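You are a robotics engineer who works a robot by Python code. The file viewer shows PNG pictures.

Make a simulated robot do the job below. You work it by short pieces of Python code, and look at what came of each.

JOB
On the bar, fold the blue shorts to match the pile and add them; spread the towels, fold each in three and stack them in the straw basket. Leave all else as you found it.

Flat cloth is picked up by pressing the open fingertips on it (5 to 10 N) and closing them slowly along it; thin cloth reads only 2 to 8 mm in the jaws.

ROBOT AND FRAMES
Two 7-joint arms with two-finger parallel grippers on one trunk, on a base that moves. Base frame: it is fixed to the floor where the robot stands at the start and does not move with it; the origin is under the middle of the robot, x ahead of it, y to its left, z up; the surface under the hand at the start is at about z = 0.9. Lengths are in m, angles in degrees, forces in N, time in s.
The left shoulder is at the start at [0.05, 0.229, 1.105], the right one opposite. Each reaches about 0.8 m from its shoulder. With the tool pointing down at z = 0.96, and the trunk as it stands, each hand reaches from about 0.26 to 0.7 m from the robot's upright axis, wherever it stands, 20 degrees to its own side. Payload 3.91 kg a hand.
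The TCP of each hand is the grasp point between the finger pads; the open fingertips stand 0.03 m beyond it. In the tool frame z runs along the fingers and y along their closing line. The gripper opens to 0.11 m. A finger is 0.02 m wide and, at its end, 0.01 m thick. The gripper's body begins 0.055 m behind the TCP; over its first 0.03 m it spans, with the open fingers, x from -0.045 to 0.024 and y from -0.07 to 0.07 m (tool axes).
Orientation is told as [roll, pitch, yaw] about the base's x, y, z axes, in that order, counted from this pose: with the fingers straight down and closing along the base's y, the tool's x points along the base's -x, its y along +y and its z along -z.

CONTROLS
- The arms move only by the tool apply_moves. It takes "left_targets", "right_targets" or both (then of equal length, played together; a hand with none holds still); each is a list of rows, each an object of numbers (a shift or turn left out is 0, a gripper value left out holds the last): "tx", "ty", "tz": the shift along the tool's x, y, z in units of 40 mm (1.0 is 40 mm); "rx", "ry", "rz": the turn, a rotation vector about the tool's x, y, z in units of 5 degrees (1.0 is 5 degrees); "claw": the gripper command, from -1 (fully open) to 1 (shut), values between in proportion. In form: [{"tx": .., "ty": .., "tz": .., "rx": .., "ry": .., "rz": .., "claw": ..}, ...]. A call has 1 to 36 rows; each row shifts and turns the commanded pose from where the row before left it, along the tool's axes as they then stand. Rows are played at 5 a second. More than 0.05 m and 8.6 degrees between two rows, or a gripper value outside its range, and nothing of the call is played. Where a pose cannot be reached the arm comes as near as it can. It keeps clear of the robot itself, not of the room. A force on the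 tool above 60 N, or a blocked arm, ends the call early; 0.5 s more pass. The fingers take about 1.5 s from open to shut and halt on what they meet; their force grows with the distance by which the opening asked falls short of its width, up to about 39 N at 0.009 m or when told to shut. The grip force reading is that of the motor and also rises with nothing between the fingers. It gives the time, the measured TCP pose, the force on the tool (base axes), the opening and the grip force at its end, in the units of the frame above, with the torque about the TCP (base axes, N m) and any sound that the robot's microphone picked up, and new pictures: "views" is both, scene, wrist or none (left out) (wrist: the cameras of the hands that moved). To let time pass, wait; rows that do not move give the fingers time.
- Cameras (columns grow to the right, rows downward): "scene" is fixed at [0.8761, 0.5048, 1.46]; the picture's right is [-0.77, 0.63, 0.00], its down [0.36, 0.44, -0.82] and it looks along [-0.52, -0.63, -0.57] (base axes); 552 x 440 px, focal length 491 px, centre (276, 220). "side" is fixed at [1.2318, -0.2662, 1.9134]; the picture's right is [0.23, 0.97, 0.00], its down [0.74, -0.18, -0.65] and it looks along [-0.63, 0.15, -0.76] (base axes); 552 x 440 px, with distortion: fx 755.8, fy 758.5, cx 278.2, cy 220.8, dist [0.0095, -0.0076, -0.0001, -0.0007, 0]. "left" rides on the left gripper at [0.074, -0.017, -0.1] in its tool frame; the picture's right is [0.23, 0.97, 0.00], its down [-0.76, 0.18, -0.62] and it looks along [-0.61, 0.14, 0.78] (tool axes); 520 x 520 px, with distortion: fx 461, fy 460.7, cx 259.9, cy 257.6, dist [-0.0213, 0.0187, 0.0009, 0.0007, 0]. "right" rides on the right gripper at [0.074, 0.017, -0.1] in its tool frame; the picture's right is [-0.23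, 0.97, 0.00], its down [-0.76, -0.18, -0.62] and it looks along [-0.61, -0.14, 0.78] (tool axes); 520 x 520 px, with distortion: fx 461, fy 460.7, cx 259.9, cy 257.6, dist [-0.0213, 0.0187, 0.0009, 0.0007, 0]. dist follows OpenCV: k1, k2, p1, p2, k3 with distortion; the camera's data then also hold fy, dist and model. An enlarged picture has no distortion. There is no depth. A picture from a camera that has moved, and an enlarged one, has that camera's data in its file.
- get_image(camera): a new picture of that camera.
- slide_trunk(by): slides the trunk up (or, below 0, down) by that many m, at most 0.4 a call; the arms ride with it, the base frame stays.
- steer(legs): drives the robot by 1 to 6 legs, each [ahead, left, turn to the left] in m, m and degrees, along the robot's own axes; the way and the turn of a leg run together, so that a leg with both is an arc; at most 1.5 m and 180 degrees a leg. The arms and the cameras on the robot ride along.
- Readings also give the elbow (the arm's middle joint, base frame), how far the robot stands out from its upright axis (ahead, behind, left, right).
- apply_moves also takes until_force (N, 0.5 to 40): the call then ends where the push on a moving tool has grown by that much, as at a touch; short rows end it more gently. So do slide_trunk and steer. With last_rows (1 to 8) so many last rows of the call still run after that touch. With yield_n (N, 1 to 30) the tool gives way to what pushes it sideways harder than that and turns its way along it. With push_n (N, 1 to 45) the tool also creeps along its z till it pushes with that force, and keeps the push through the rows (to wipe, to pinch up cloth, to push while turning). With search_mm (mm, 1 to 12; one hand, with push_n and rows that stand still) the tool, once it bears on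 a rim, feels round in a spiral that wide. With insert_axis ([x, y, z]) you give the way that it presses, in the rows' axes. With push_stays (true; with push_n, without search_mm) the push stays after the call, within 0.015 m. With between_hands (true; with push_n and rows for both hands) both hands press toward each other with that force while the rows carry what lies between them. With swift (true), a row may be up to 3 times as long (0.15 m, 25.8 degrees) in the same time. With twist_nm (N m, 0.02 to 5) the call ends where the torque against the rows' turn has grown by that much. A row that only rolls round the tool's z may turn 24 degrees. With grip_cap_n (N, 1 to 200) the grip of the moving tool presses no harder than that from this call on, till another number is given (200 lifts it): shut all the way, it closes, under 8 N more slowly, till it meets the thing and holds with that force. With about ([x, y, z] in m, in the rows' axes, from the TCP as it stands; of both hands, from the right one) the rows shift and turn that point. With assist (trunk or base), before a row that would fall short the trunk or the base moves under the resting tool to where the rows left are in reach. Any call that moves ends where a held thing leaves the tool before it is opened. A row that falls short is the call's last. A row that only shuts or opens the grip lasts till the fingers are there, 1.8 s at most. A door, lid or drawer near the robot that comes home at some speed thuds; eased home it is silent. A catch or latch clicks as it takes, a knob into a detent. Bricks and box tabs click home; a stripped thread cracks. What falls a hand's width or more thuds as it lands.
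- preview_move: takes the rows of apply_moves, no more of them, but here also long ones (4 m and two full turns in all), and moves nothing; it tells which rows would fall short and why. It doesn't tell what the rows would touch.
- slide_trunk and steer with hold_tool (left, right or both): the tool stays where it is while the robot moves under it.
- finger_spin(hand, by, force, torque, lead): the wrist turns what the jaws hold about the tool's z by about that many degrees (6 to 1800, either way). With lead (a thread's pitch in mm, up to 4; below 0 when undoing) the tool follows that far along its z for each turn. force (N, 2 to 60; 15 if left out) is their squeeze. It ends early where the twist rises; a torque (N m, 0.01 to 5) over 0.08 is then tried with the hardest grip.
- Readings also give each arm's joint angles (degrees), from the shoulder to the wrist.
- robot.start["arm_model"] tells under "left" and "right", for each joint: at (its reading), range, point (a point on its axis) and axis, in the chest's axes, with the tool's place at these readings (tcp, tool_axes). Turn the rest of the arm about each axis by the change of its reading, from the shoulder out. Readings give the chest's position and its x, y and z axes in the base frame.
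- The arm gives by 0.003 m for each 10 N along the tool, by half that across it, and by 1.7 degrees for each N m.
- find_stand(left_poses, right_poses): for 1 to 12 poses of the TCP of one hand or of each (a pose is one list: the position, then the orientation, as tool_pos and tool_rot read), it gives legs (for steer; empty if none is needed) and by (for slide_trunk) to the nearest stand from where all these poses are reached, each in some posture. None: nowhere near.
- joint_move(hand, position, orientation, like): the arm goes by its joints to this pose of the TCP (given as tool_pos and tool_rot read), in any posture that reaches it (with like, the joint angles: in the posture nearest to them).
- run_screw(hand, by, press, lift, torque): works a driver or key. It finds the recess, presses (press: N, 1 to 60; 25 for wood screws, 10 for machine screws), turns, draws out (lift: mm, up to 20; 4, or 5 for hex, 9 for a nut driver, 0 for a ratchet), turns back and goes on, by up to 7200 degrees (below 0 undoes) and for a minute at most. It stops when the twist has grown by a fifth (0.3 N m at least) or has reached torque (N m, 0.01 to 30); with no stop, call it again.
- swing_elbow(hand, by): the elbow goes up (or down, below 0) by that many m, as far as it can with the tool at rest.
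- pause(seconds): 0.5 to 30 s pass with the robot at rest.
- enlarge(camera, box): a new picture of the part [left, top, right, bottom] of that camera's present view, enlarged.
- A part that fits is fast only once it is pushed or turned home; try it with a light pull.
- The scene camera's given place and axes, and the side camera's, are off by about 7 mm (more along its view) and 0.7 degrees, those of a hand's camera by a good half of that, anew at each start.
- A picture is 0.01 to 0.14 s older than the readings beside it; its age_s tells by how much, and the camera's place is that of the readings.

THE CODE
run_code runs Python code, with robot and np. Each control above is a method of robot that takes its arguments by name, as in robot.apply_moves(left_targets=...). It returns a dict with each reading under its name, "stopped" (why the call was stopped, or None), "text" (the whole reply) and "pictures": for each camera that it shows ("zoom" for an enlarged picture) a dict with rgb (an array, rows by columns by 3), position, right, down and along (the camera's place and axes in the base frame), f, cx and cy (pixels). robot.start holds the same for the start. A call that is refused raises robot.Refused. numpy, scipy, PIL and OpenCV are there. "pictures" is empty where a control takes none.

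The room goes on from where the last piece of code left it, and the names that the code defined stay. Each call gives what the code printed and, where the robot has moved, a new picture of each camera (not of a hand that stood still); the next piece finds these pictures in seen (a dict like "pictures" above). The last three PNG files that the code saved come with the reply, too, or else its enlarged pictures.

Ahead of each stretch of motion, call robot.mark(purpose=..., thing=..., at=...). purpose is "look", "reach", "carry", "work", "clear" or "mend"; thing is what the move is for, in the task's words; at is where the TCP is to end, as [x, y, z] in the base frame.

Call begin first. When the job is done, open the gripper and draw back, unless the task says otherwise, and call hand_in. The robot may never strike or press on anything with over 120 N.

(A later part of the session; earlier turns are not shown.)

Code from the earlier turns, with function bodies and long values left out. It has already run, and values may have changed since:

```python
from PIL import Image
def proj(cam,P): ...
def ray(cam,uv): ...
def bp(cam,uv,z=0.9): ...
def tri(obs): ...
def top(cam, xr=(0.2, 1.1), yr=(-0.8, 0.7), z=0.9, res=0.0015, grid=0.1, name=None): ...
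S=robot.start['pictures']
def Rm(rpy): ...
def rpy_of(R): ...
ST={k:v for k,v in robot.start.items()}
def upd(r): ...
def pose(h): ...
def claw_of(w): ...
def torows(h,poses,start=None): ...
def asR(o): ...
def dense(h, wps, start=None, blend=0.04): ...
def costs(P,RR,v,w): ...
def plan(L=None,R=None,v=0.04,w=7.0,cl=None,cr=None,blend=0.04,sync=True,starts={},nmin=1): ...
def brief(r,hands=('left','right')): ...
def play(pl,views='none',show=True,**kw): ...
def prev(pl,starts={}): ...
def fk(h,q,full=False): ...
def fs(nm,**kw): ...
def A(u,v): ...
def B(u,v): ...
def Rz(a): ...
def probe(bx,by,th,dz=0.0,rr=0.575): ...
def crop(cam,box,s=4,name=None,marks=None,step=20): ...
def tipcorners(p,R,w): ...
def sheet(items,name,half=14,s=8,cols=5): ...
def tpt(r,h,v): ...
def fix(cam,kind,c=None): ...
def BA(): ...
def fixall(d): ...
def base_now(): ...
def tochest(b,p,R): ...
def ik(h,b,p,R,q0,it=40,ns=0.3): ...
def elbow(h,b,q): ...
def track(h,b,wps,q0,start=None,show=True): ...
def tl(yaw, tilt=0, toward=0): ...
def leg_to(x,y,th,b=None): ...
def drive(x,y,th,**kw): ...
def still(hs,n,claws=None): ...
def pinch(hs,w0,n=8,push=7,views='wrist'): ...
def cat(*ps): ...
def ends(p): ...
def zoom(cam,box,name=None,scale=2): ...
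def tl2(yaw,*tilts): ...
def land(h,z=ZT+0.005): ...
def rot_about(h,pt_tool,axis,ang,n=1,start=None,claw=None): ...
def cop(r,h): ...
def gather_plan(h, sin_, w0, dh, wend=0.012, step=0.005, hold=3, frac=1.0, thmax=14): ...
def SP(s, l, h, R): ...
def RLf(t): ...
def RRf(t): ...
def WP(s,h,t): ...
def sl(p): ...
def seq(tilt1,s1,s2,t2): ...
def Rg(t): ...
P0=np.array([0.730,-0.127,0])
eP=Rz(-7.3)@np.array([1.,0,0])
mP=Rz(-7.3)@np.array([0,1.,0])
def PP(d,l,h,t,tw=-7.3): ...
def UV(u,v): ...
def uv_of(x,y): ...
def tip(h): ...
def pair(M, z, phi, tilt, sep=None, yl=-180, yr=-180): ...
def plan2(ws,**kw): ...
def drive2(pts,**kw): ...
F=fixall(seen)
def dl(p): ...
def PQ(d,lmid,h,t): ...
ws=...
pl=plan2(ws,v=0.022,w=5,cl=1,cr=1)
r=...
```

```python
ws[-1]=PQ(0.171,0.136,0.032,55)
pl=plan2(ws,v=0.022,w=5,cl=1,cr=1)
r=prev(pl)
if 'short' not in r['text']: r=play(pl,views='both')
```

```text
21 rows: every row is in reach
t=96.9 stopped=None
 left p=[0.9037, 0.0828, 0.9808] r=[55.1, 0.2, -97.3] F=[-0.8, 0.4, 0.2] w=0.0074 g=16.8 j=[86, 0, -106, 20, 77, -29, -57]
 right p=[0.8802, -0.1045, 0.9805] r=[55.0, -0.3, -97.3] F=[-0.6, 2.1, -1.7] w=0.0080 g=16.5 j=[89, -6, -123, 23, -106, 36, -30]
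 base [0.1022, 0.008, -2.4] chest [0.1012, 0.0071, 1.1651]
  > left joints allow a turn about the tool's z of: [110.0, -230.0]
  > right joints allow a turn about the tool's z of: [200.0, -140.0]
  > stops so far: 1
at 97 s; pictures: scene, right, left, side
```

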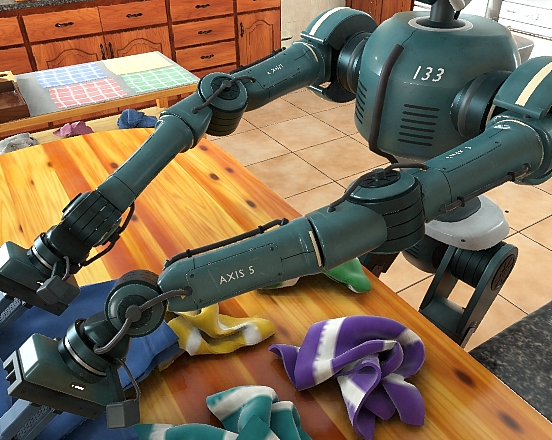

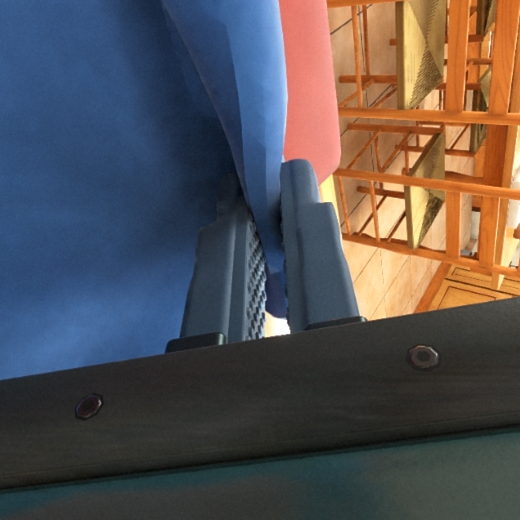

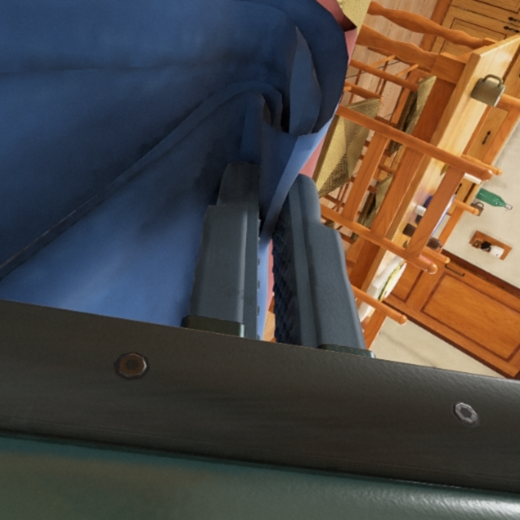

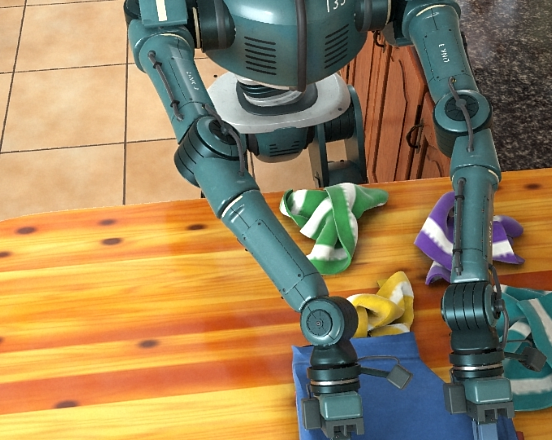

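```python
robot.mark(purpose='clear',thing='blue shorts',at=[0.80,0.10,1.12])
p1=plan2([PQ(0.173,0.136,0.036,57)],cl=claw_of(0.03),cr=claw_of(0.03),nmin=3)
p2=plan2([PQ(0.192,0.136,0.06,70),PQ(0.195,0.136,0.115,72)],v=0.018,w=5,starts=ends(p1),blend=0.015)
p3=plan(L=[([0.80,0.12,1.12],tl2(-97,(35,-7)))],R=[([0.72,-0.20,1.12],tl2(-97,(25,-7)))],starts=ends(p2))
pl=cat(p1,p2,p3)
r=prev(pl)
if 'short' not in r['text']: r=play(pl,views='both')
```

```text
18 rows: every row is in reach
t=101.1 stopped=None
 left p=[0.8003, 0.1203, 1.1203] r=[35.1, -0.1, -97.1] F=[-0.4, 0.0, -0.3] w=0.0304 g=0.1 j=[111, 19, -110, 59, 93, -61, -53]
 right p=[0.7196, -0.2012, 1.1193] r=[25.3, 0.3, -96.9] F=[0.1, 0.7, -0.8] w=0.0301 g=0.0 j=[117, 28, -112, 73, -83, 71, -42]
 base [0.1023, 0.008, -2.4] chest [0.1014, 0.0071, 1.1651]
  > left joints allow a turn about the tool's z of: [110.0, -230.0]
  > right joints allow a turn about the tool's z of: [220.0, -130.0]
  > stops so far: 1
at 101 s; pictures: scene, right, left, side
```

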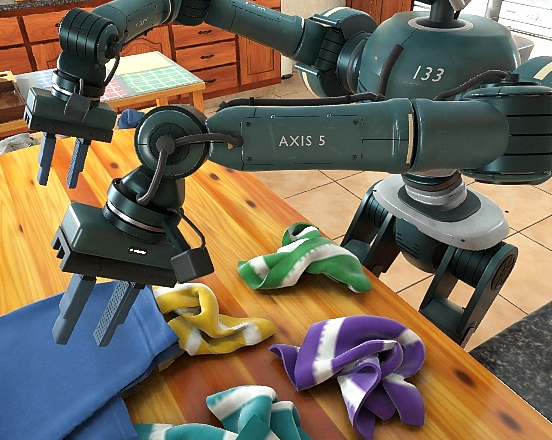

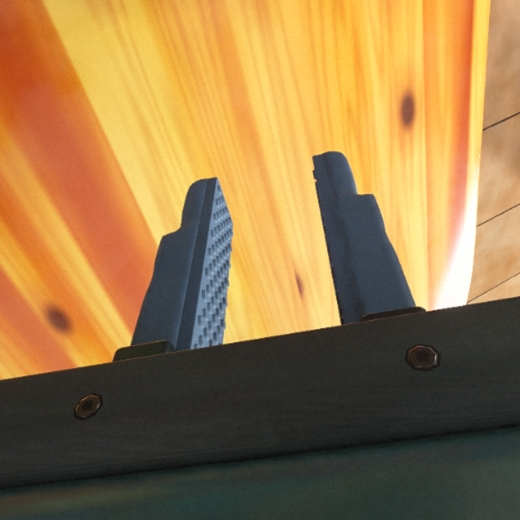

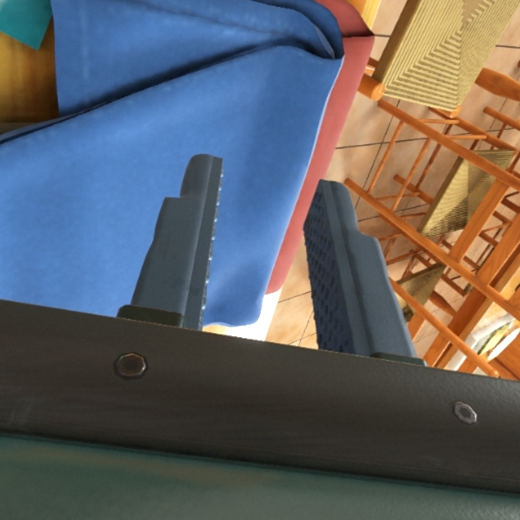

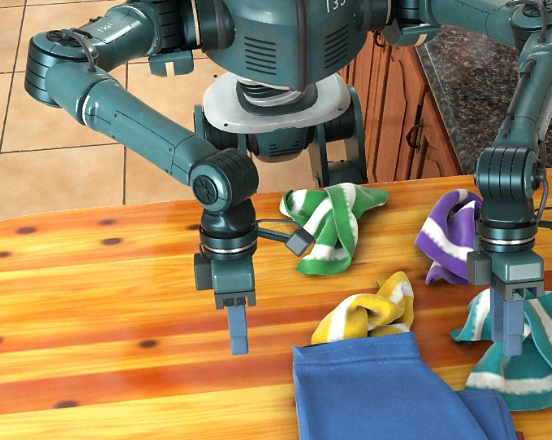

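```python
F=fixall(seen)
top(F['left'],xr=(0.6,1.1),yr=(-0.25,0.3),res=0.0006,name='t_l.png',z=0.945,grid=0.05)
print('fold',[dl(bp(F['left'],p,0.95)) for p in[(342,60),(305,165),(262,318)]],'red far',[dl(bp(F['left'],p,0.925)) for p in[(374,37),(325,170),(280,290)]])
print('waist',[dl(bp(F['side'],p,0.955)) for p in[(293,348),(415,333)]], tri([(F['side'],(415,333)),(F['scene'],(183,350))]))
for th in(-70,-80):
    b=(*UV(0.103,0.015),th,1.165); print(th)
    track('left',b,[PP(0.1,0.14,0.15,10),PP(0.2,0.14,0.06,3),PP(0.2,0.14,0.01,2),PP(0.265,0.14,0.02,22),PP(0.30,0.14,0.03,32)],ST['left_joint angles'])
```

```text
fold [array([0.233, 0.25 , 0.95 ]), array([0.23 , 0.163, 0.95 ]), array([ 0.242, -0.031,  0.95 ])] red far [array([0.289, 0.262, 0.925]), array([0.288, 0.137, 0.925]), array([ 0.285, -0.025,  0.925])]
waist [array([-0.054,  0.003,  0.955]), array([-0.059,  0.186,  0.955])] (array([0.69102333, 0.0694621 , 0.94105049]), [0.0034602426375151167, 0.0034602426375150972])
-70
  left [ 0.842 -0.     1.111] [ 10.   0. -97.] q [ 111  101  -80   80   73 -112  -54] err 0.000 0.0 elbow [0.61 0.18 1.15]
  left [ 0.945 -0.013  1.021] [  3.   0. -97.] q [ 99  79 -88  28  80 -94 -79] err 0.000 0.0 elbow [0.65 0.06 1.18]
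  left [ 0.945 -0.013  0.971] [  2.   0. -97.] q [ 88  78 -88  25  90 -88 -80] err 0.000 0.0 elbow [0.65 0.06 1.16]
  left [ 0.999 -0.02   0.979] [ 22.   0. -97.] q [ 86  82 -87  35  85 -67 -74] err 0.000 0.0 elbow [0.64 0.08 1.16]
  left [ 1.03  -0.024  0.986] [ 32.   0. -97.] q [ 83  82 -86  34  83 -57 -73] err 0.000 0.0 elbow [0.64 0.08 1.16]
-80
  left [ 0.842 -0.     1.111] [ 10.   0. -97.] q [  85  119  -64   81   83 -104  -57] err 0.000 0.0 elbow [0.59 0.18 1.19]
  left [ 0.945 -0.013  1.021] [  3.   0. -97.] q [ 74  95 -62  31  80 -94 -81] err 0.000 0.0 elbow [0.64 0.05 1.18]
  left [ 0.945 -0.013  0.971] [  2.   0. -97.] q [ 70  94 -77  29  96 -86 -82] err 0.000 0.0 elbow [0.64 0.05 1.17]
  left [ 0.999 -0.02   0.979] [ 22.   0. -97.] q [ 70  98 -81  37  96 -64 -77] err 0.000 0.0 elbow [0.64 0.07 1.18]
  left [ 1.03  -0.024  0.986] [ 32.   0. -97.] q [ 69  97 -83  37  95 -53 -76] err 0.000 0.0 elbow [0.64 0.07 1.17]
at 101 s; pictures: t_l.png
```

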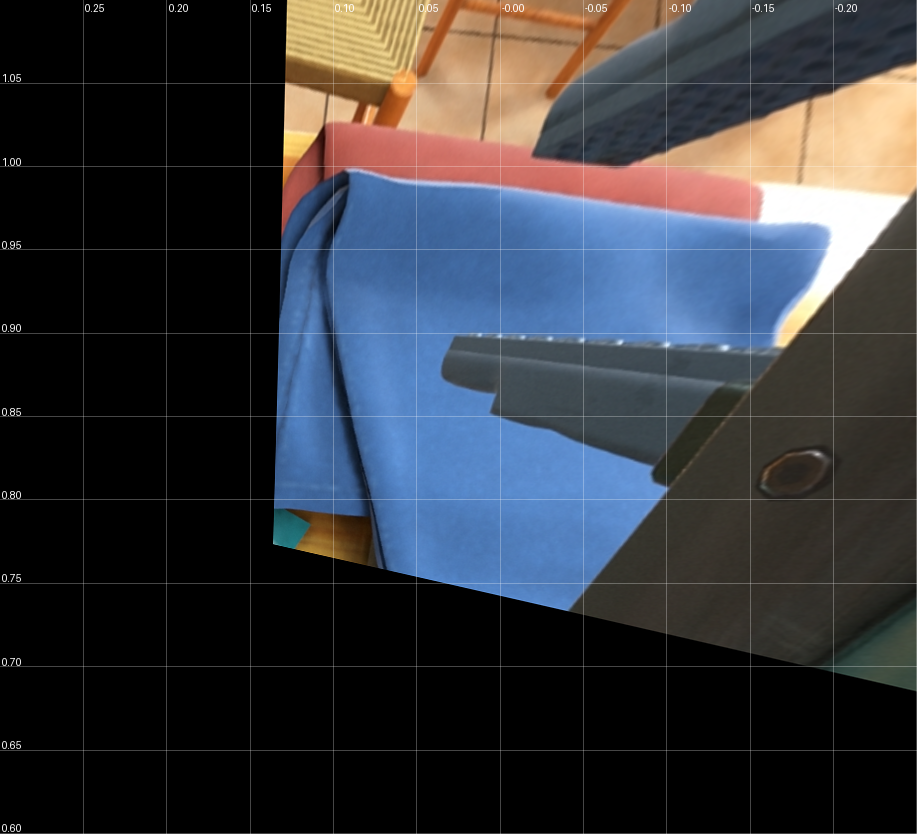

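```python
for p,R in[pose('left'),(np.array([0.86,0.0,1.09]),tl2(-97,(42,-7)))]:
    q=np.array(ST['left_joint angles']); b=base_now()
    q,e,a=ik('left',b,p,R,q); print(np.round(q),round(e,3))
    for th in np.arange(-10,-76,-5):
        q,e,a=ik('left',(b[0],b[1],th,b[3]),p,R,q,it=14)
        if th%15==0: print(th,np.round(q),round(e,3),round(a,1),np.round(elbow('left',(b[0],b[1],th,b[3]),q),2))
```

```text
[ 108.   20. -103.   59.   88.  -64.  -53.] 0.0
-15 [ 112.   42. -105.   77.   82.  -67.  -45.] 0.0 0.0 [0.48 0.35 1.25]
-30 [ 117.   68. -105.   93.   75.  -76.  -41.] 0.0 0.0 [0.51 0.36 1.22]
-45 [122.  94. -99. 104.  68. -87. -46.] 0.0 0.0 [0.52 0.35 1.16]
-60 [120. 117. -85. 109.  63. -97. -55.] 0.0 0.0 [0.52 0.31 1.11]
-75 [114. 137. -70. 108.  64. -99. -65.] 0.0 0.0 [0.5  0.27 1.09]
[  97.  -13. -101.   12.   88.  -55.  -66.] 0.004
-15 [ 104.   19. -107.   52.   78.  -58.  -41.] 0.0 0.0 [0.51 0.22 1.23]
-30 [ 109.   47. -108.   76.   68.  -64.  -31.] 0.0 0.0 [0.55 0.26 1.23]
-45 [ 113.   74. -106.   91.   61.  -72.  -31.] 0.0 0.0 [0.58 0.27 1.2 ]
-60 [ 116.  100. -100.  101.   55.  -81.  -38.] 0.0 0.0 [0.58 0.26 1.15]
-75 [115. 123. -87. 105.  53. -85. -48.] 0.0 0.0 [0.56 0.22 1.1 ]
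at 101 s; pictures: none, as the robot has not moved
```

```python
robot.mark(purpose='reach',thing='blue shorts',at=[0.945,-0.013,0.98])
pl=plan(L=[([0.855,0.01,1.09],tl2(-97,(44,-7)))],cl=claw_of(0.05))
r=play(pl,show=False)
r=upd(robot.steer(legs=[[0,0,-72]],hold_tool='left')); brief(r); print(uv_of(*base_now()[:2]))
pl=plan(L=[PP(0.195,0.14,0.085,3)],cl=claw_of(0.05),w=6)
r=prev(pl)
if 'short' not in r['text']:
    r=play(pl,views='wrist'); F=fixall(r['pictures'])
    crop(F['left'],(0,0,520,400),s=2,marks=proj(F['left'],land('left',0.945))[0],name='z2.png',step=50)
```

```text
t=113.0 stopped=None
 left p=[0.8552, -0.0081, 1.0899] r=[43.9, -0.1, -98.2] F=[-1.0, -0.1, 0.1] w=0.0506 g=0.1 j=[144, 126, -98, 107, 39, -96, -61]
 right p=[0.0784, -0.6454, 1.1191] r=[25.3, 0.3, -170.3] F=[0.5, 0.2, -0.8] w=0.0301 g=0.1 j=[117, 28, -112, 73, -83, 71, -42]
 base [0.1016, 0.0048, -75.7] chest [0.1013, 0.007, 1.165]
  > stops so far: 1
(0.10049232, 0.01574496)
8 rows: every row is in reach
t=115.2 stopped=None
 left p=[0.9398, -0.0121, 1.0462] r=[3.1, 0.1, -97.3] F=[-0.3, -0.2, 0.1] w=0.0506 g=0.1 j=[135, 87, -117, 31, 75, -98, -80]
 base [0.1016, 0.0048, -75.7] chest [0.1014, 0.0073, 1.165]
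  > left joints allow a turn about the tool's z of: [90.0, -250.0]
  > stops so far: 1
at 115 s; pictures: scene, right, left, side, z2.png
```

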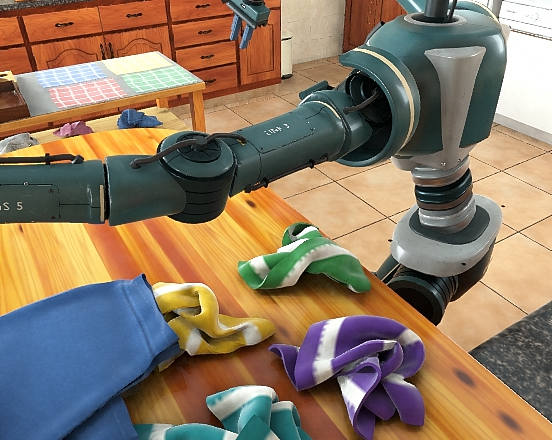

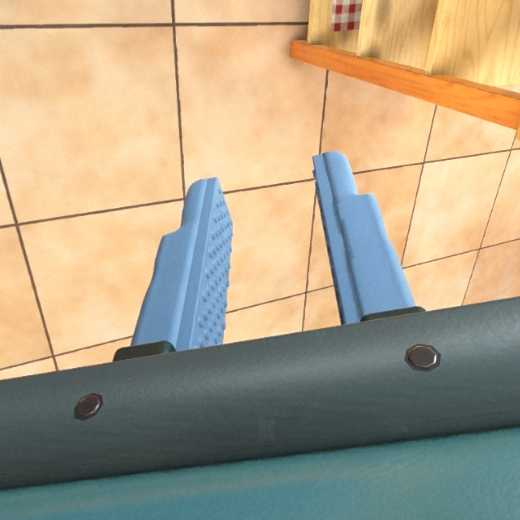

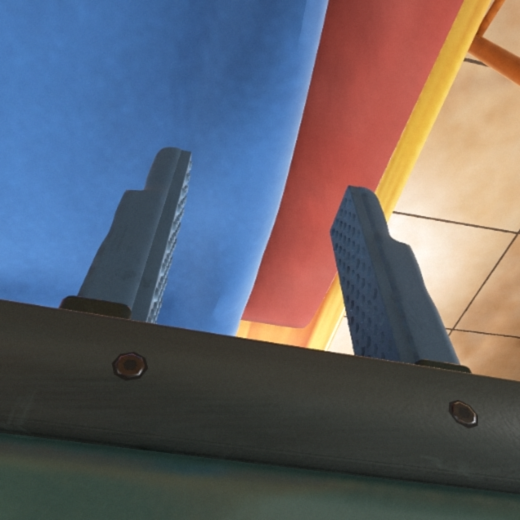

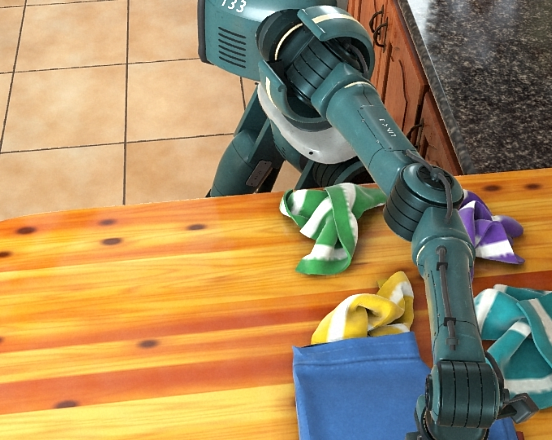

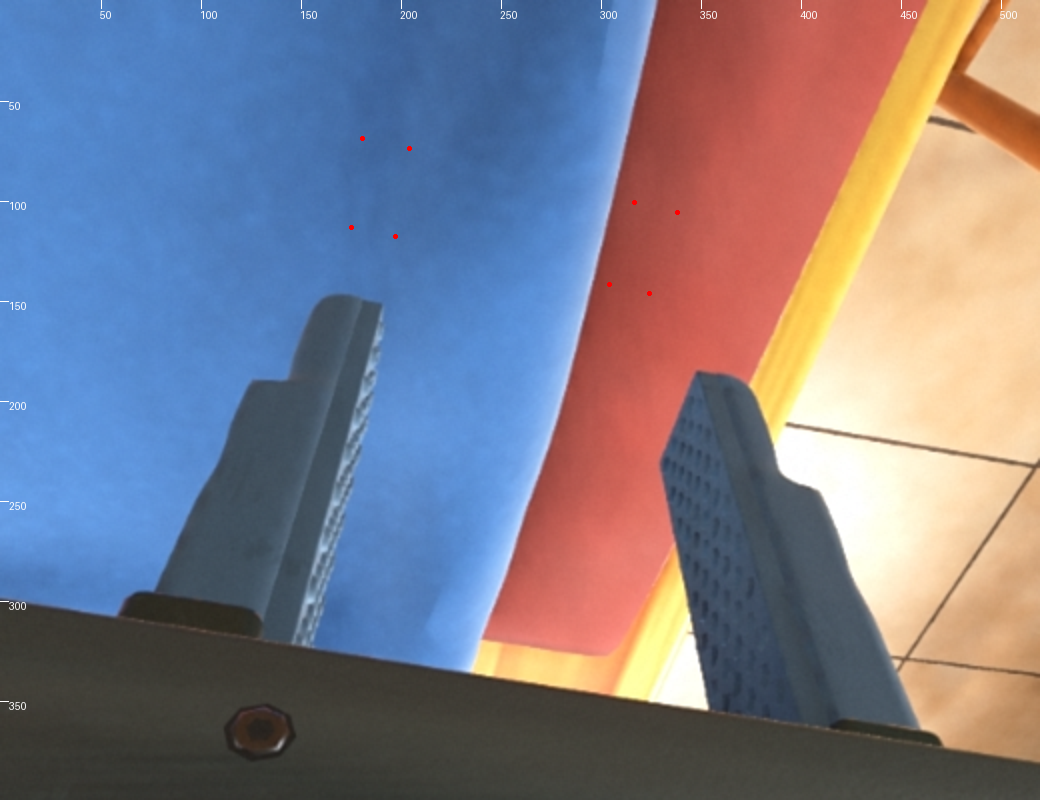

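```python
print('fold',[dl(bp(F['left'],p,0.948)) for p in[(327,0),(303,110),(240,325)]],'red',[dl(bp(F['left'],p,0.922)) for p in[(462,0),(400,140),(307,325)]])
pl=plan(L=[PP(0.198,0.14,0.022,-3)],cl=claw_of(0.045),v=0.02)
r=prev(pl)
if 'short' not in r['text']:
    r=play(pl,show=False)
    r=upd(robot.apply_moves(**still(('left',),8),push_n=4,views='wrist')); brief(r,('left',))
    p,R=pose('left'); print(cop(r,'left'),np.round(tipcorners(p,R,ST['left_grip_width'])[:,2],4))
```

```text
fold [array([0.212, 0.19 , 0.948]), array([0.215, 0.146, 0.948]), array([0.216, 0.004, 0.948])] red [array([0.277, 0.2  , 0.922]), array([0.277, 0.132, 0.922]), array([ 0.27 , -0.015,  0.922])]
5 rows: left hand would fall short: row 4, 5 (row 4: the arm is stretched; short by 0.014 m and 2.0 degrees; no clear posture reaches the last pose from here; it does with the base 0.071 m ahead and 0.071 to the left; it does with the tool turned by [18.0, -24.0, -1.0] degrees about the base axes; with assist the robot looks for a place from which the rows are in reach)
at 115 s; pictures: scene, side
```

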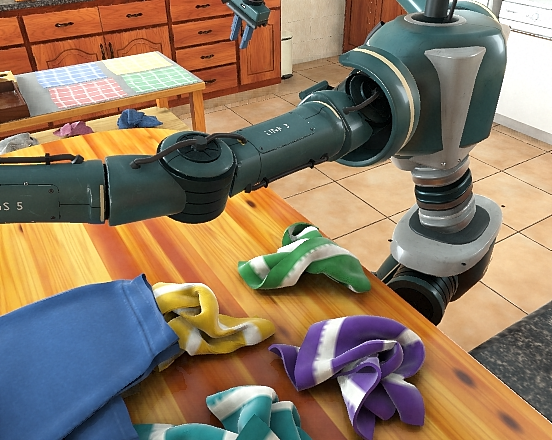

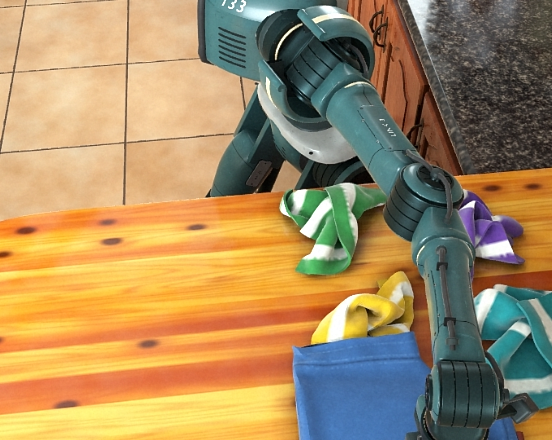

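```python
for t in(1,2,3):
    pl=plan(L=[PP(0.1975,0.14,0.022,t)],cl=claw_of(0.045),v=0.02)
    r=prev(pl)
    if 'short' not in r['text']: break
if 'short' not in r['text']:
    r=play(pl,show=False)
    r=upd(robot.apply_moves(**still(('left',),8),push_n=4,views='wrist')); brief(r,('left',))
    p,R=pose('left'); print(cop(r,'left'),np.round(tipcorners(p,R,ST['left_grip_width'])[:,2],4))
```

```text
5 rows: every row is in reach
t=118.5 stopped=None
 left p=[0.9428, -0.0139, 0.9746] r=[1.1, -0.3, -97.2] F=[0.1, -0.1, 1.4] w=0.0464 g=0.0 j=[113, 85, -122, 24, 100, -87, -82]
 base [0.1017, 0.0048, -75.7] chest [0.1012, 0.0071, 1.165]
  > left joints allow a turn about the tool's z of: [90.0, -250.0]
  > stops so far: 1
(np.float64(0.014776346509857045), array([-0.09400731,  0.13859154, -1.39712384])) [0.9442 0.944  0.9441 0.9439 0.9451 0.9453 0.945  0.9452]
at 119 s; pictures: scene, left, side
```

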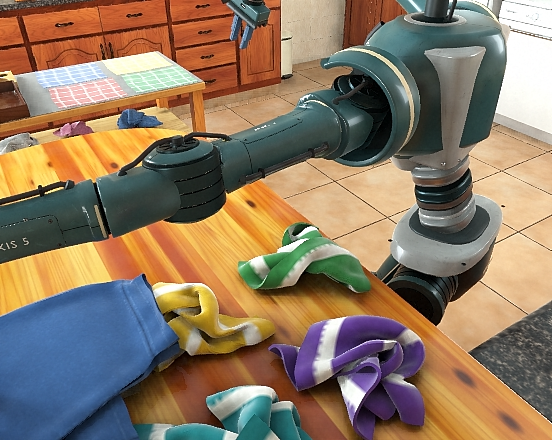

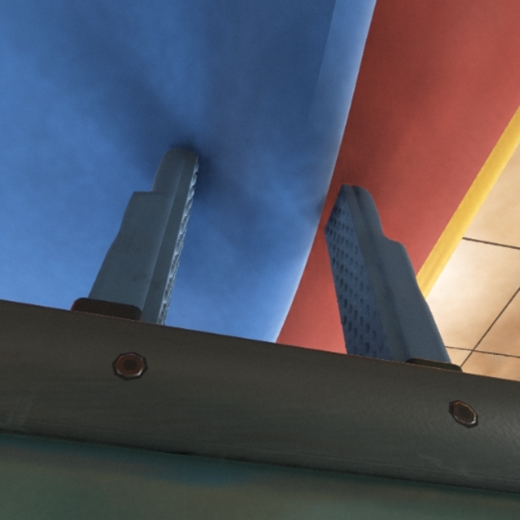

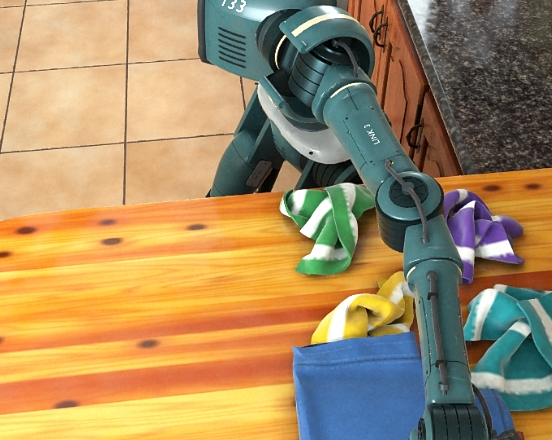

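```python
pl={'left':[(*pose('left'),None)]*4+gather_plan('left',-1,0.0464,0.001,wend=0.02,thmax=3,hold=4)}
r=play(pl,push_n=5,views='wrist'); print(dl(tip('left')))
```

```text
t=122.7 stopped=None
 left p=[0.9309, -0.0126, 0.9728] r=[0.2, -0.1, -97.3] F=[1.8, 0.4, 4.8] w=0.0112 g=15.2 j=[118, 90, -119, 33, 91, -89, -78]
 base [0.1017, 0.0048, -75.7] chest [0.101, 0.0071, 1.165]
  > left joints allow a turn about the tool's z of: [90.0, -250.0]
  > stops so far: 1
[0.185 0.139 0.943]
at 123 s; pictures: scene, left, side
```

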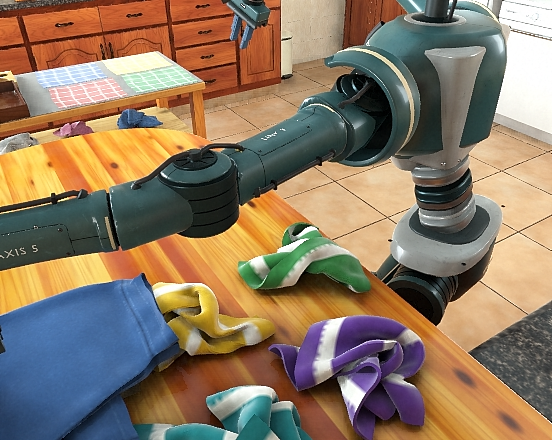

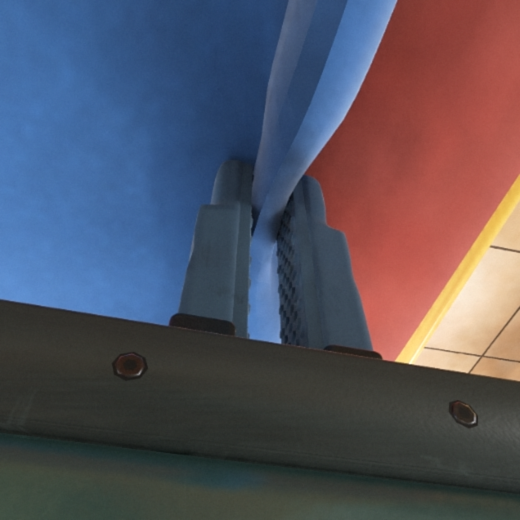

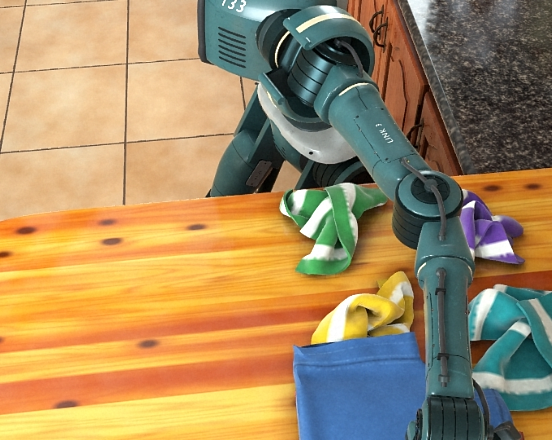

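```python
robot.mark(purpose='carry',thing='blue shorts',at=[0.985,-0.02,0.98])
pl=plan(L=[PP(0.190,0.139,0.022,2),PP(0.245,0.137,0.022,14)],v=0.01,cl=1)
r=prev(pl)
if 'short' not in r['text']:
    r=play(pl,views='both'); print(dl(tip('left')))
    Zd=zoom('side',(270,300,530,440),'z1.png'); Zs=zoom('scene',(0,260,220,440),'z2.png')
```

```text
7 rows: every row is in reach
t=124.3 stopped=None
 left p=[0.9822, -0.0213, 0.9804] r=[13.7, -0.1, -97.1] F=[-2.3, 0.2, 0.0] w=0.0099 g=16.0 j=[112, 86, -119, 26, 95, -75, -81]
 base [0.1016, 0.0048, -75.7] chest [0.1012, 0.007, 1.165]
  > left joints allow a turn about the tool's z of: [90.0, -250.0]
  > stops so far: 1
[0.244 0.137 0.951]
at 124 s; pictures: scene, left, side, z1.png, z2.png
```

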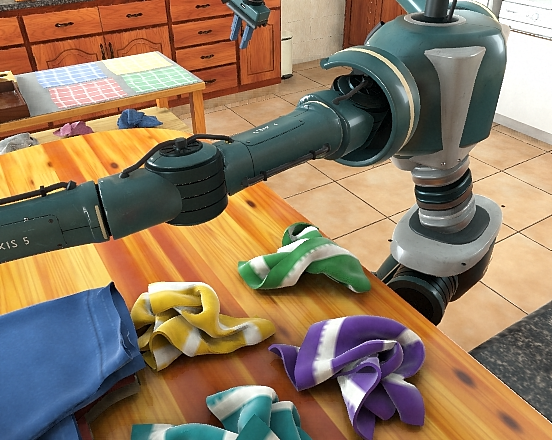

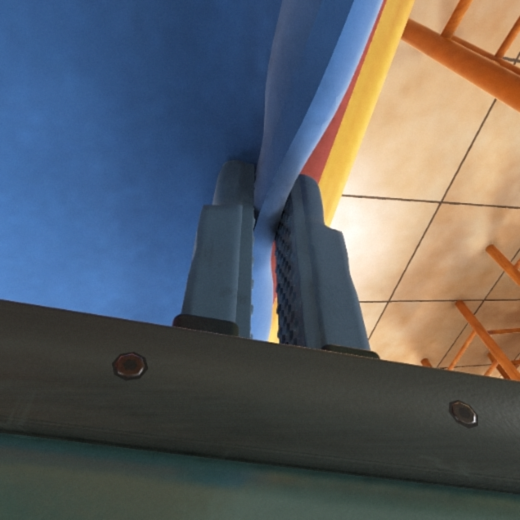

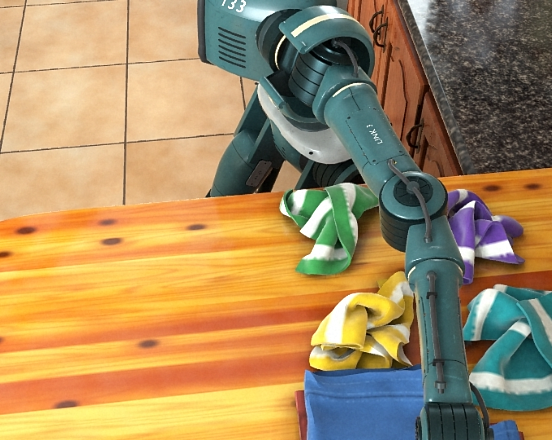

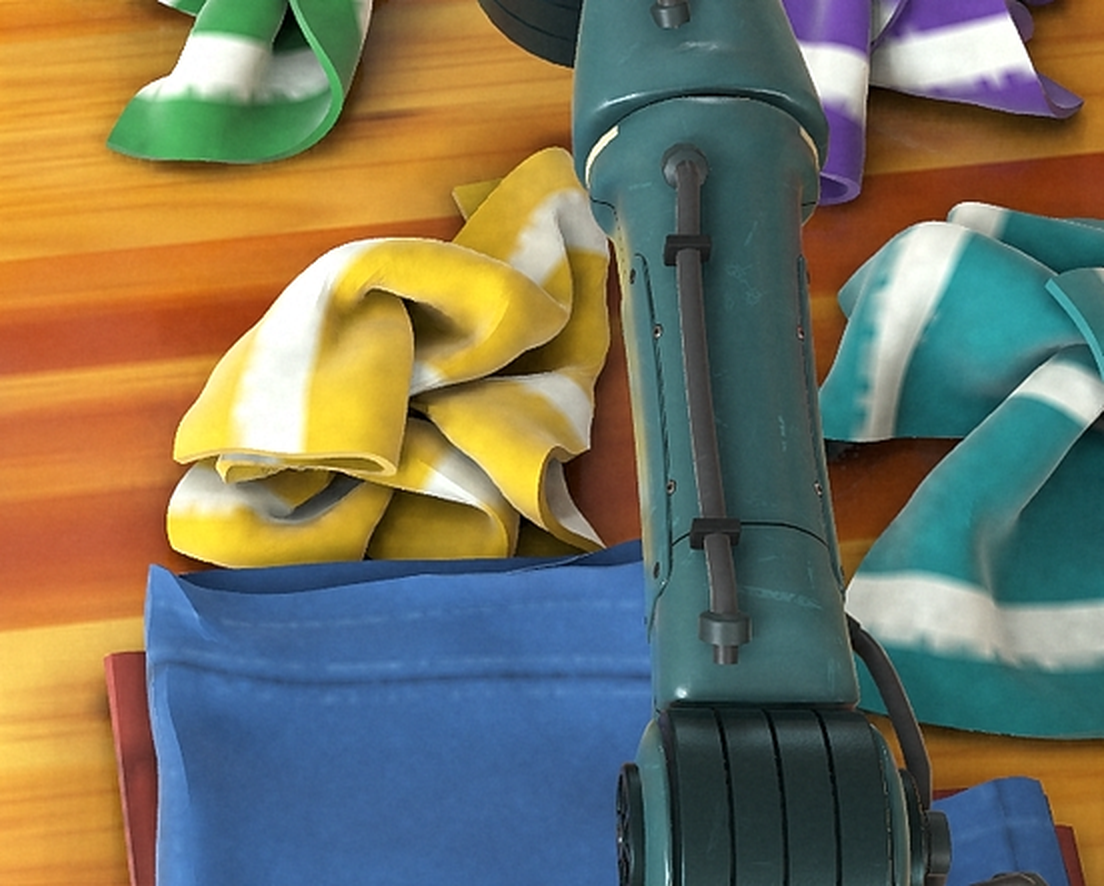

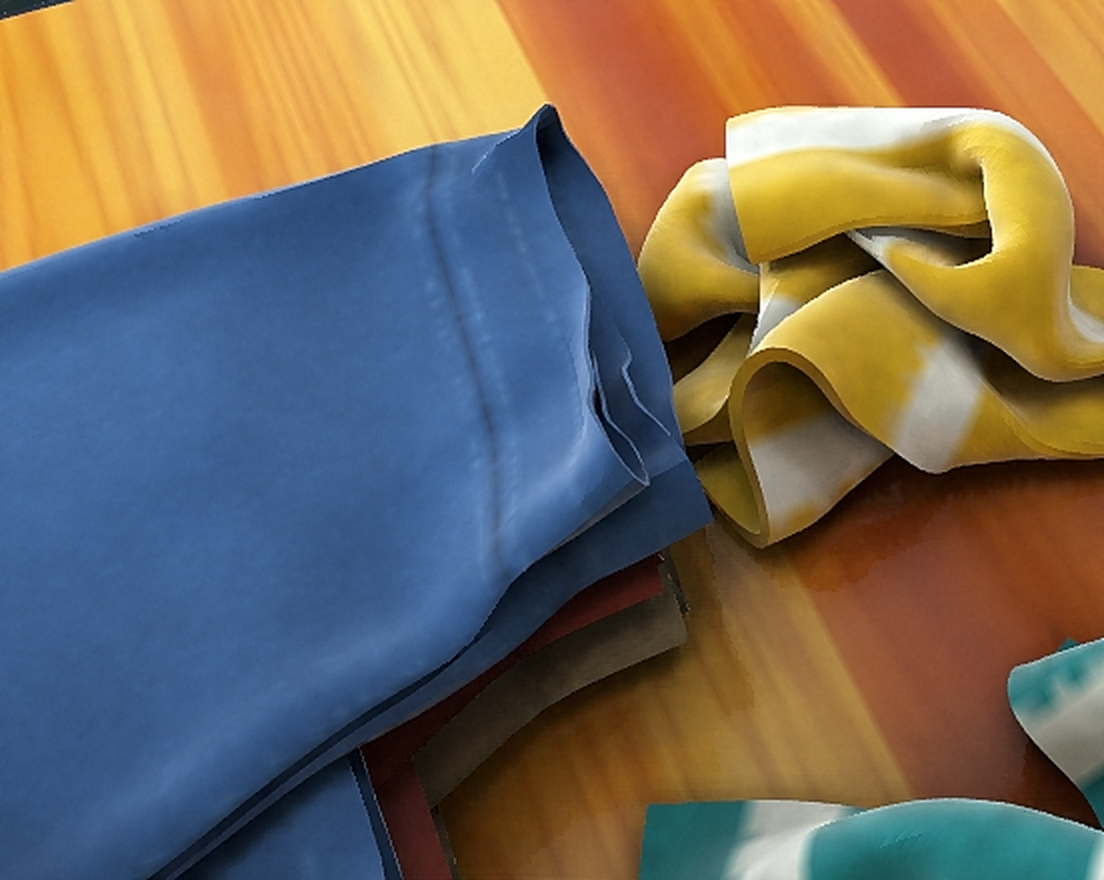

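```python
print(Zd['rgb'].shape,Zs['rgb'].shape)
p,e=tri([(Zd,(152/2,566/2)),(Zs,(548/2,105/2))]); print('waist right',dl(p),e)
print('waist left low',dl(bp(Zs,(710/2,522/2),0.932)),'red left',dl(bp(Zs,(661/2,594/2),0.927)),'red right',dl(bp(Zd,(105/2,655/2),0.926)))
print('right edge',dl(bp(Zd,(157/2,880/2),0.942)),'hem left',dl(bp(Zd,(1040/2,780/2),0.935)))
F=fixall(seen); print('fold',[dl(bp(F['left'],p,0.948)) for p in[(383,0),(345,95)]],'red',dl(bp(F['left'],(345,115),0.922)))
```

```text
(443, 552, 3) (440, 552, 3)
waist right [-0.017  0.018  0.953] [7.7715947796128e-05, 7.771594779609916e-05]
waist left low [-0.009  0.184  0.932] red left [0.01  0.195 0.927] red right [ 0.    -0.     0.926]
right edge [0.088 0.006 0.942] hem left [0.083 0.297 0.935]
fold [array([0.262, 0.197, 0.948]), array([0.261, 0.171, 0.948])] red [0.278 0.155 0.922]
at 124 s; pictures: none, as the robot has not moved
```

```python
p1=plan(L=[PP(0.259,0.131,0.019,18)],v=0.008,cl=1)
p2=plan(L=[PP(0.268,0.131,0.021,21)],cl=claw_of(0.03),nmin=3,starts=ends(p1))
p3=plan(L=[PP(0.294,0.131,0.033,29),PP(0.30,0.131,0.08,32),PP(0.22,0.17,0.20,25)],v=0.02,blend=0.015,starts=ends(p2))
r=prev(cat(p1,p2,p3))
if 'short' not in r['text']:
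    r=play(p1,show=False)
    robot.mark(purpose='clear',thing='blue shorts',at=[0.955,0.015,1.16])
    r=play(cat(p2,p3),views='both')
    F=fixall(seen if False else r['pictures']); top(F['left'],xr=(0.6,1.1),yr=(-0.25,0.3),res=0.0006,name='t_l.png',z=0.945,grid=0.05)
```

```text
17 rows: every row is in reach
t=128.8 stopped=None
 left p=[0.9563, 0.0159, 1.1577] r=[25.4, -0.1, -97.3] F=[-0.6, -0.1, 0.0] w=0.0298 g=0.0 j=[133, 95, -81, 52, 44, -101, -80]
 base [0.1016, 0.0048, -75.7] chest [0.1014, 0.0071, 1.165]
  > left joints allow a turn about the tool's z of: [90.0, -250.0]
  > stops so far: 1
at 129 s; pictures: scene, left, side, t_l.png
```

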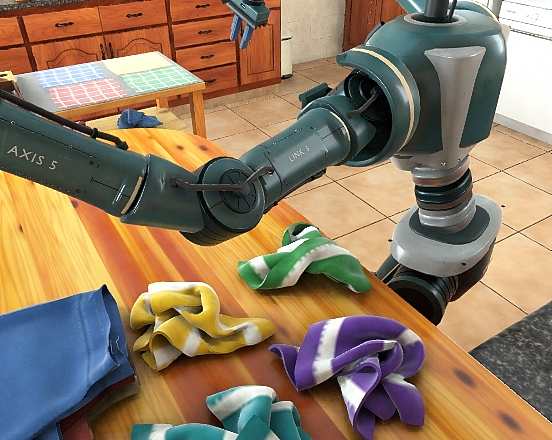

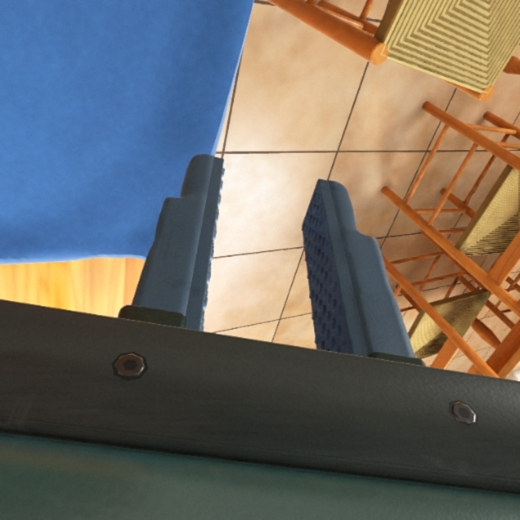

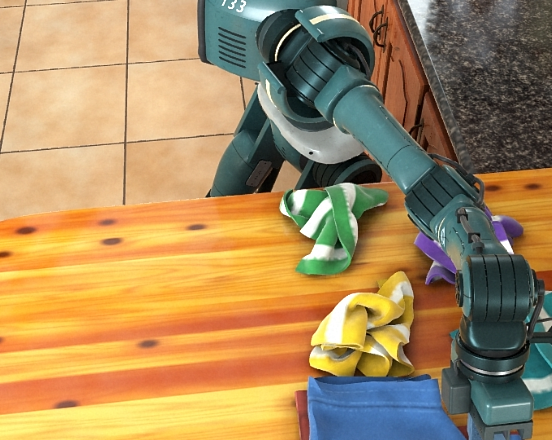

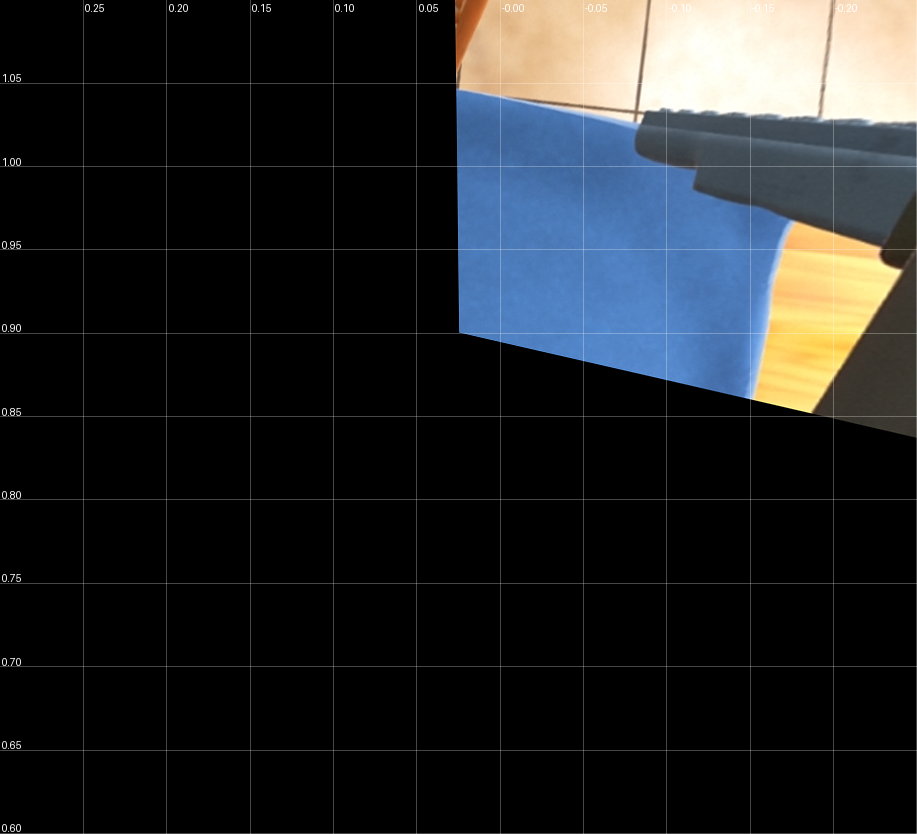

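```python
ZZ={}
ZZ['gs']=zoom('scene',(230,205,380,310),'z1.png'); ZZ['gd']=zoom('side',(268,175,398,280),'z2.png')
O_=Image.new('RGB',(1040,520)); O_.paste(Image.fromarray(S['left']['rgb']),(0,0)); O_.paste(Image.fromarray(S['right']['rgb']),(520,0))
crop(S['left'],(0,0,280,280),s=4,name='z3.png')
print(ST['left_elbow'])
```

```text
[0.6352, 0.0969, 1.163]
at 129 s; pictures: z1.png, z2.png, z3.png
```

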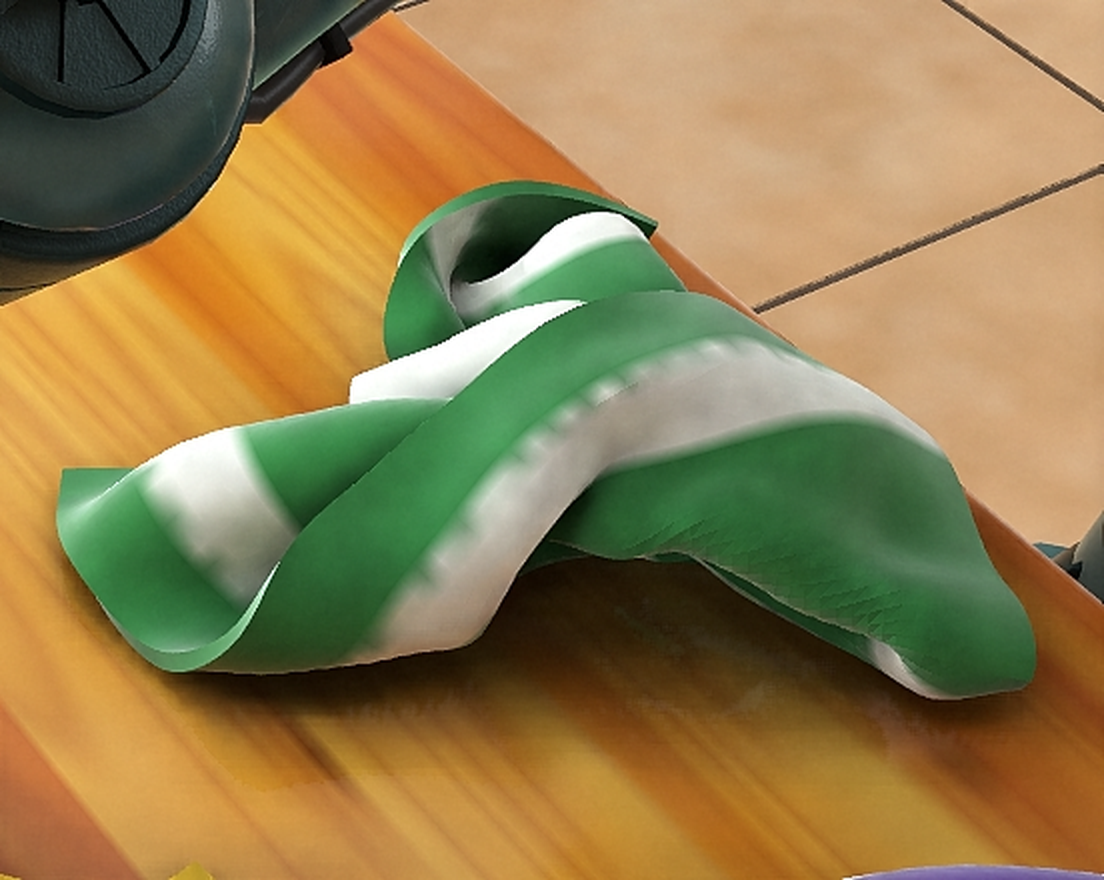

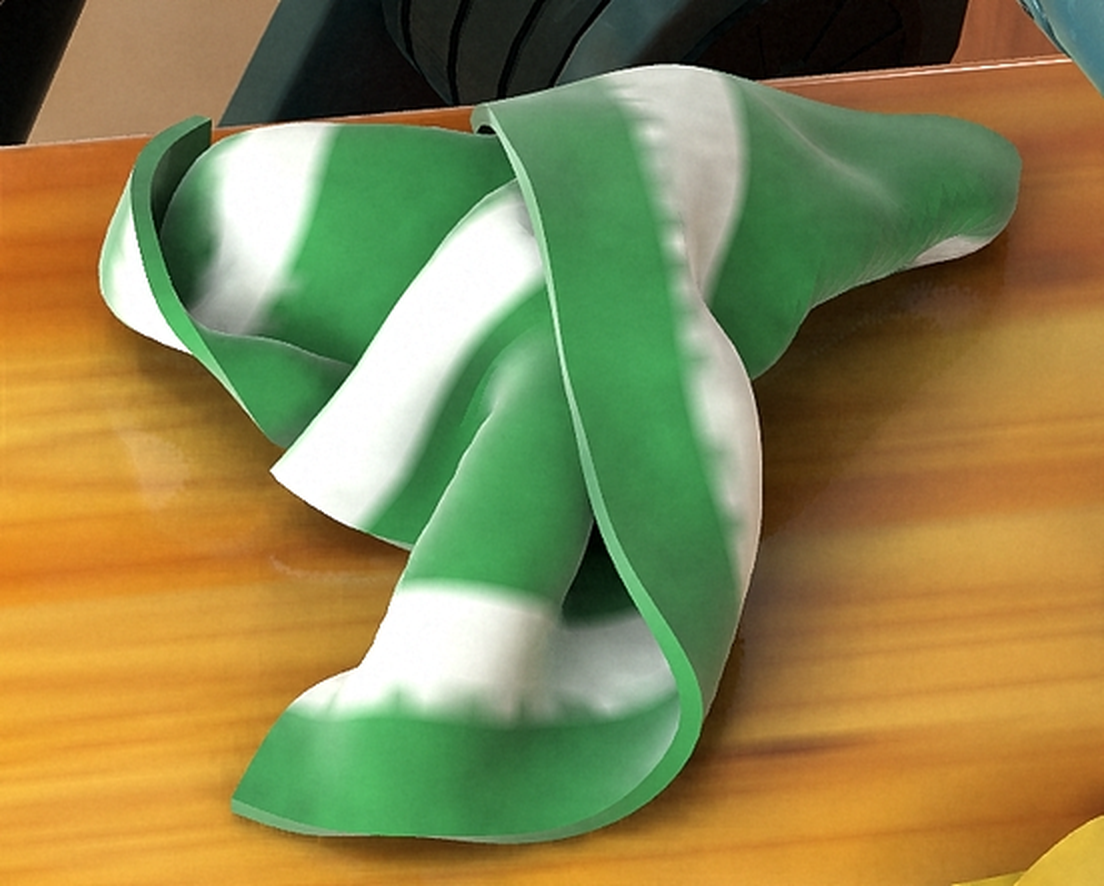

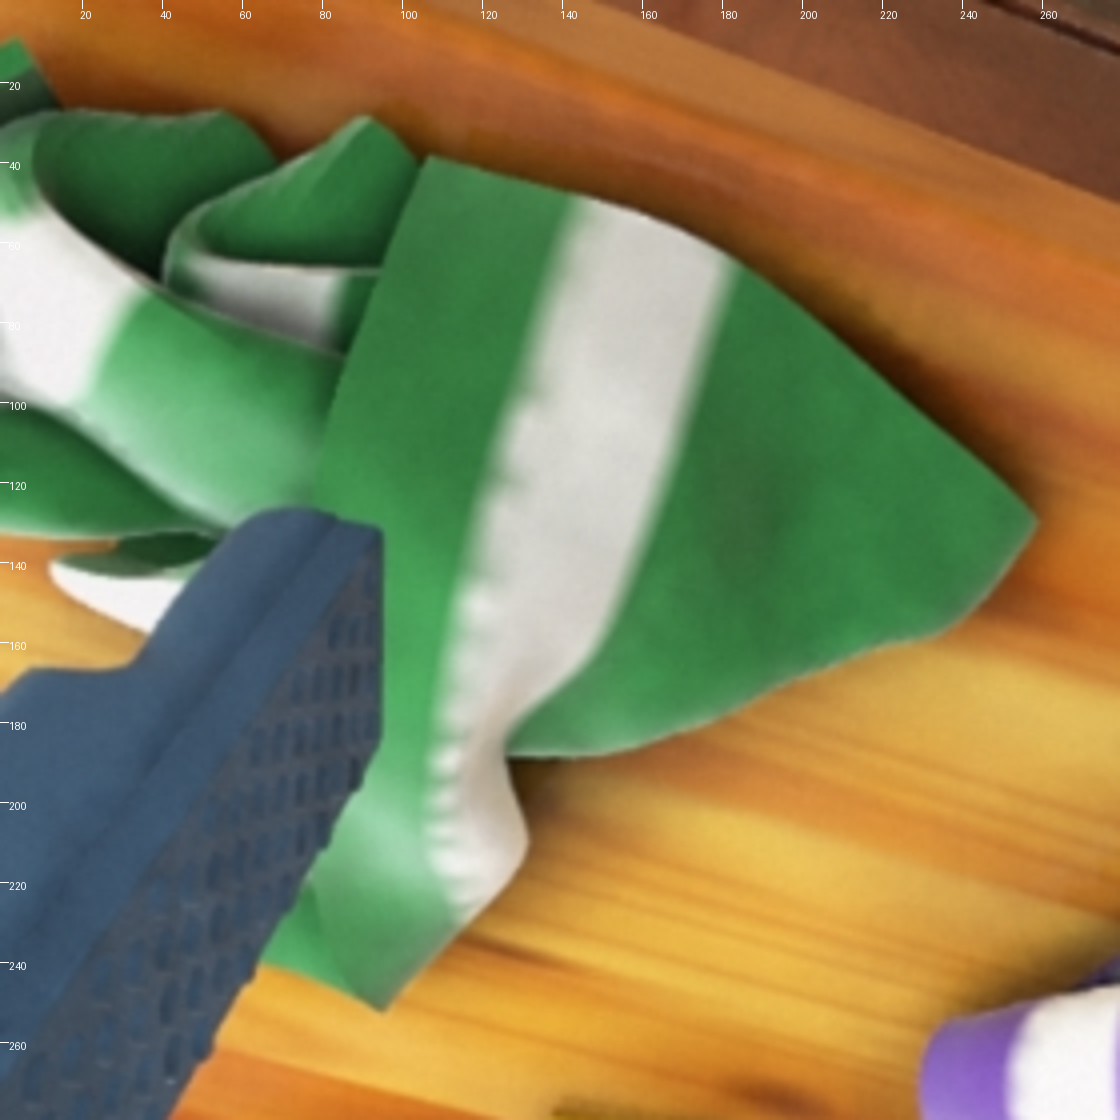

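```python
ZZ['ys']=zoom('scene',(120,265,285,385),'z1.png'); ZZ['yd']=zoom('side',(292,265,432,390),'z2.png'); ZZ['ps']=zoom('scene',(262,305,437,440),'z3.png')
```

```text
at 129 s; pictures: z1.png, z2.png, z3.png
```

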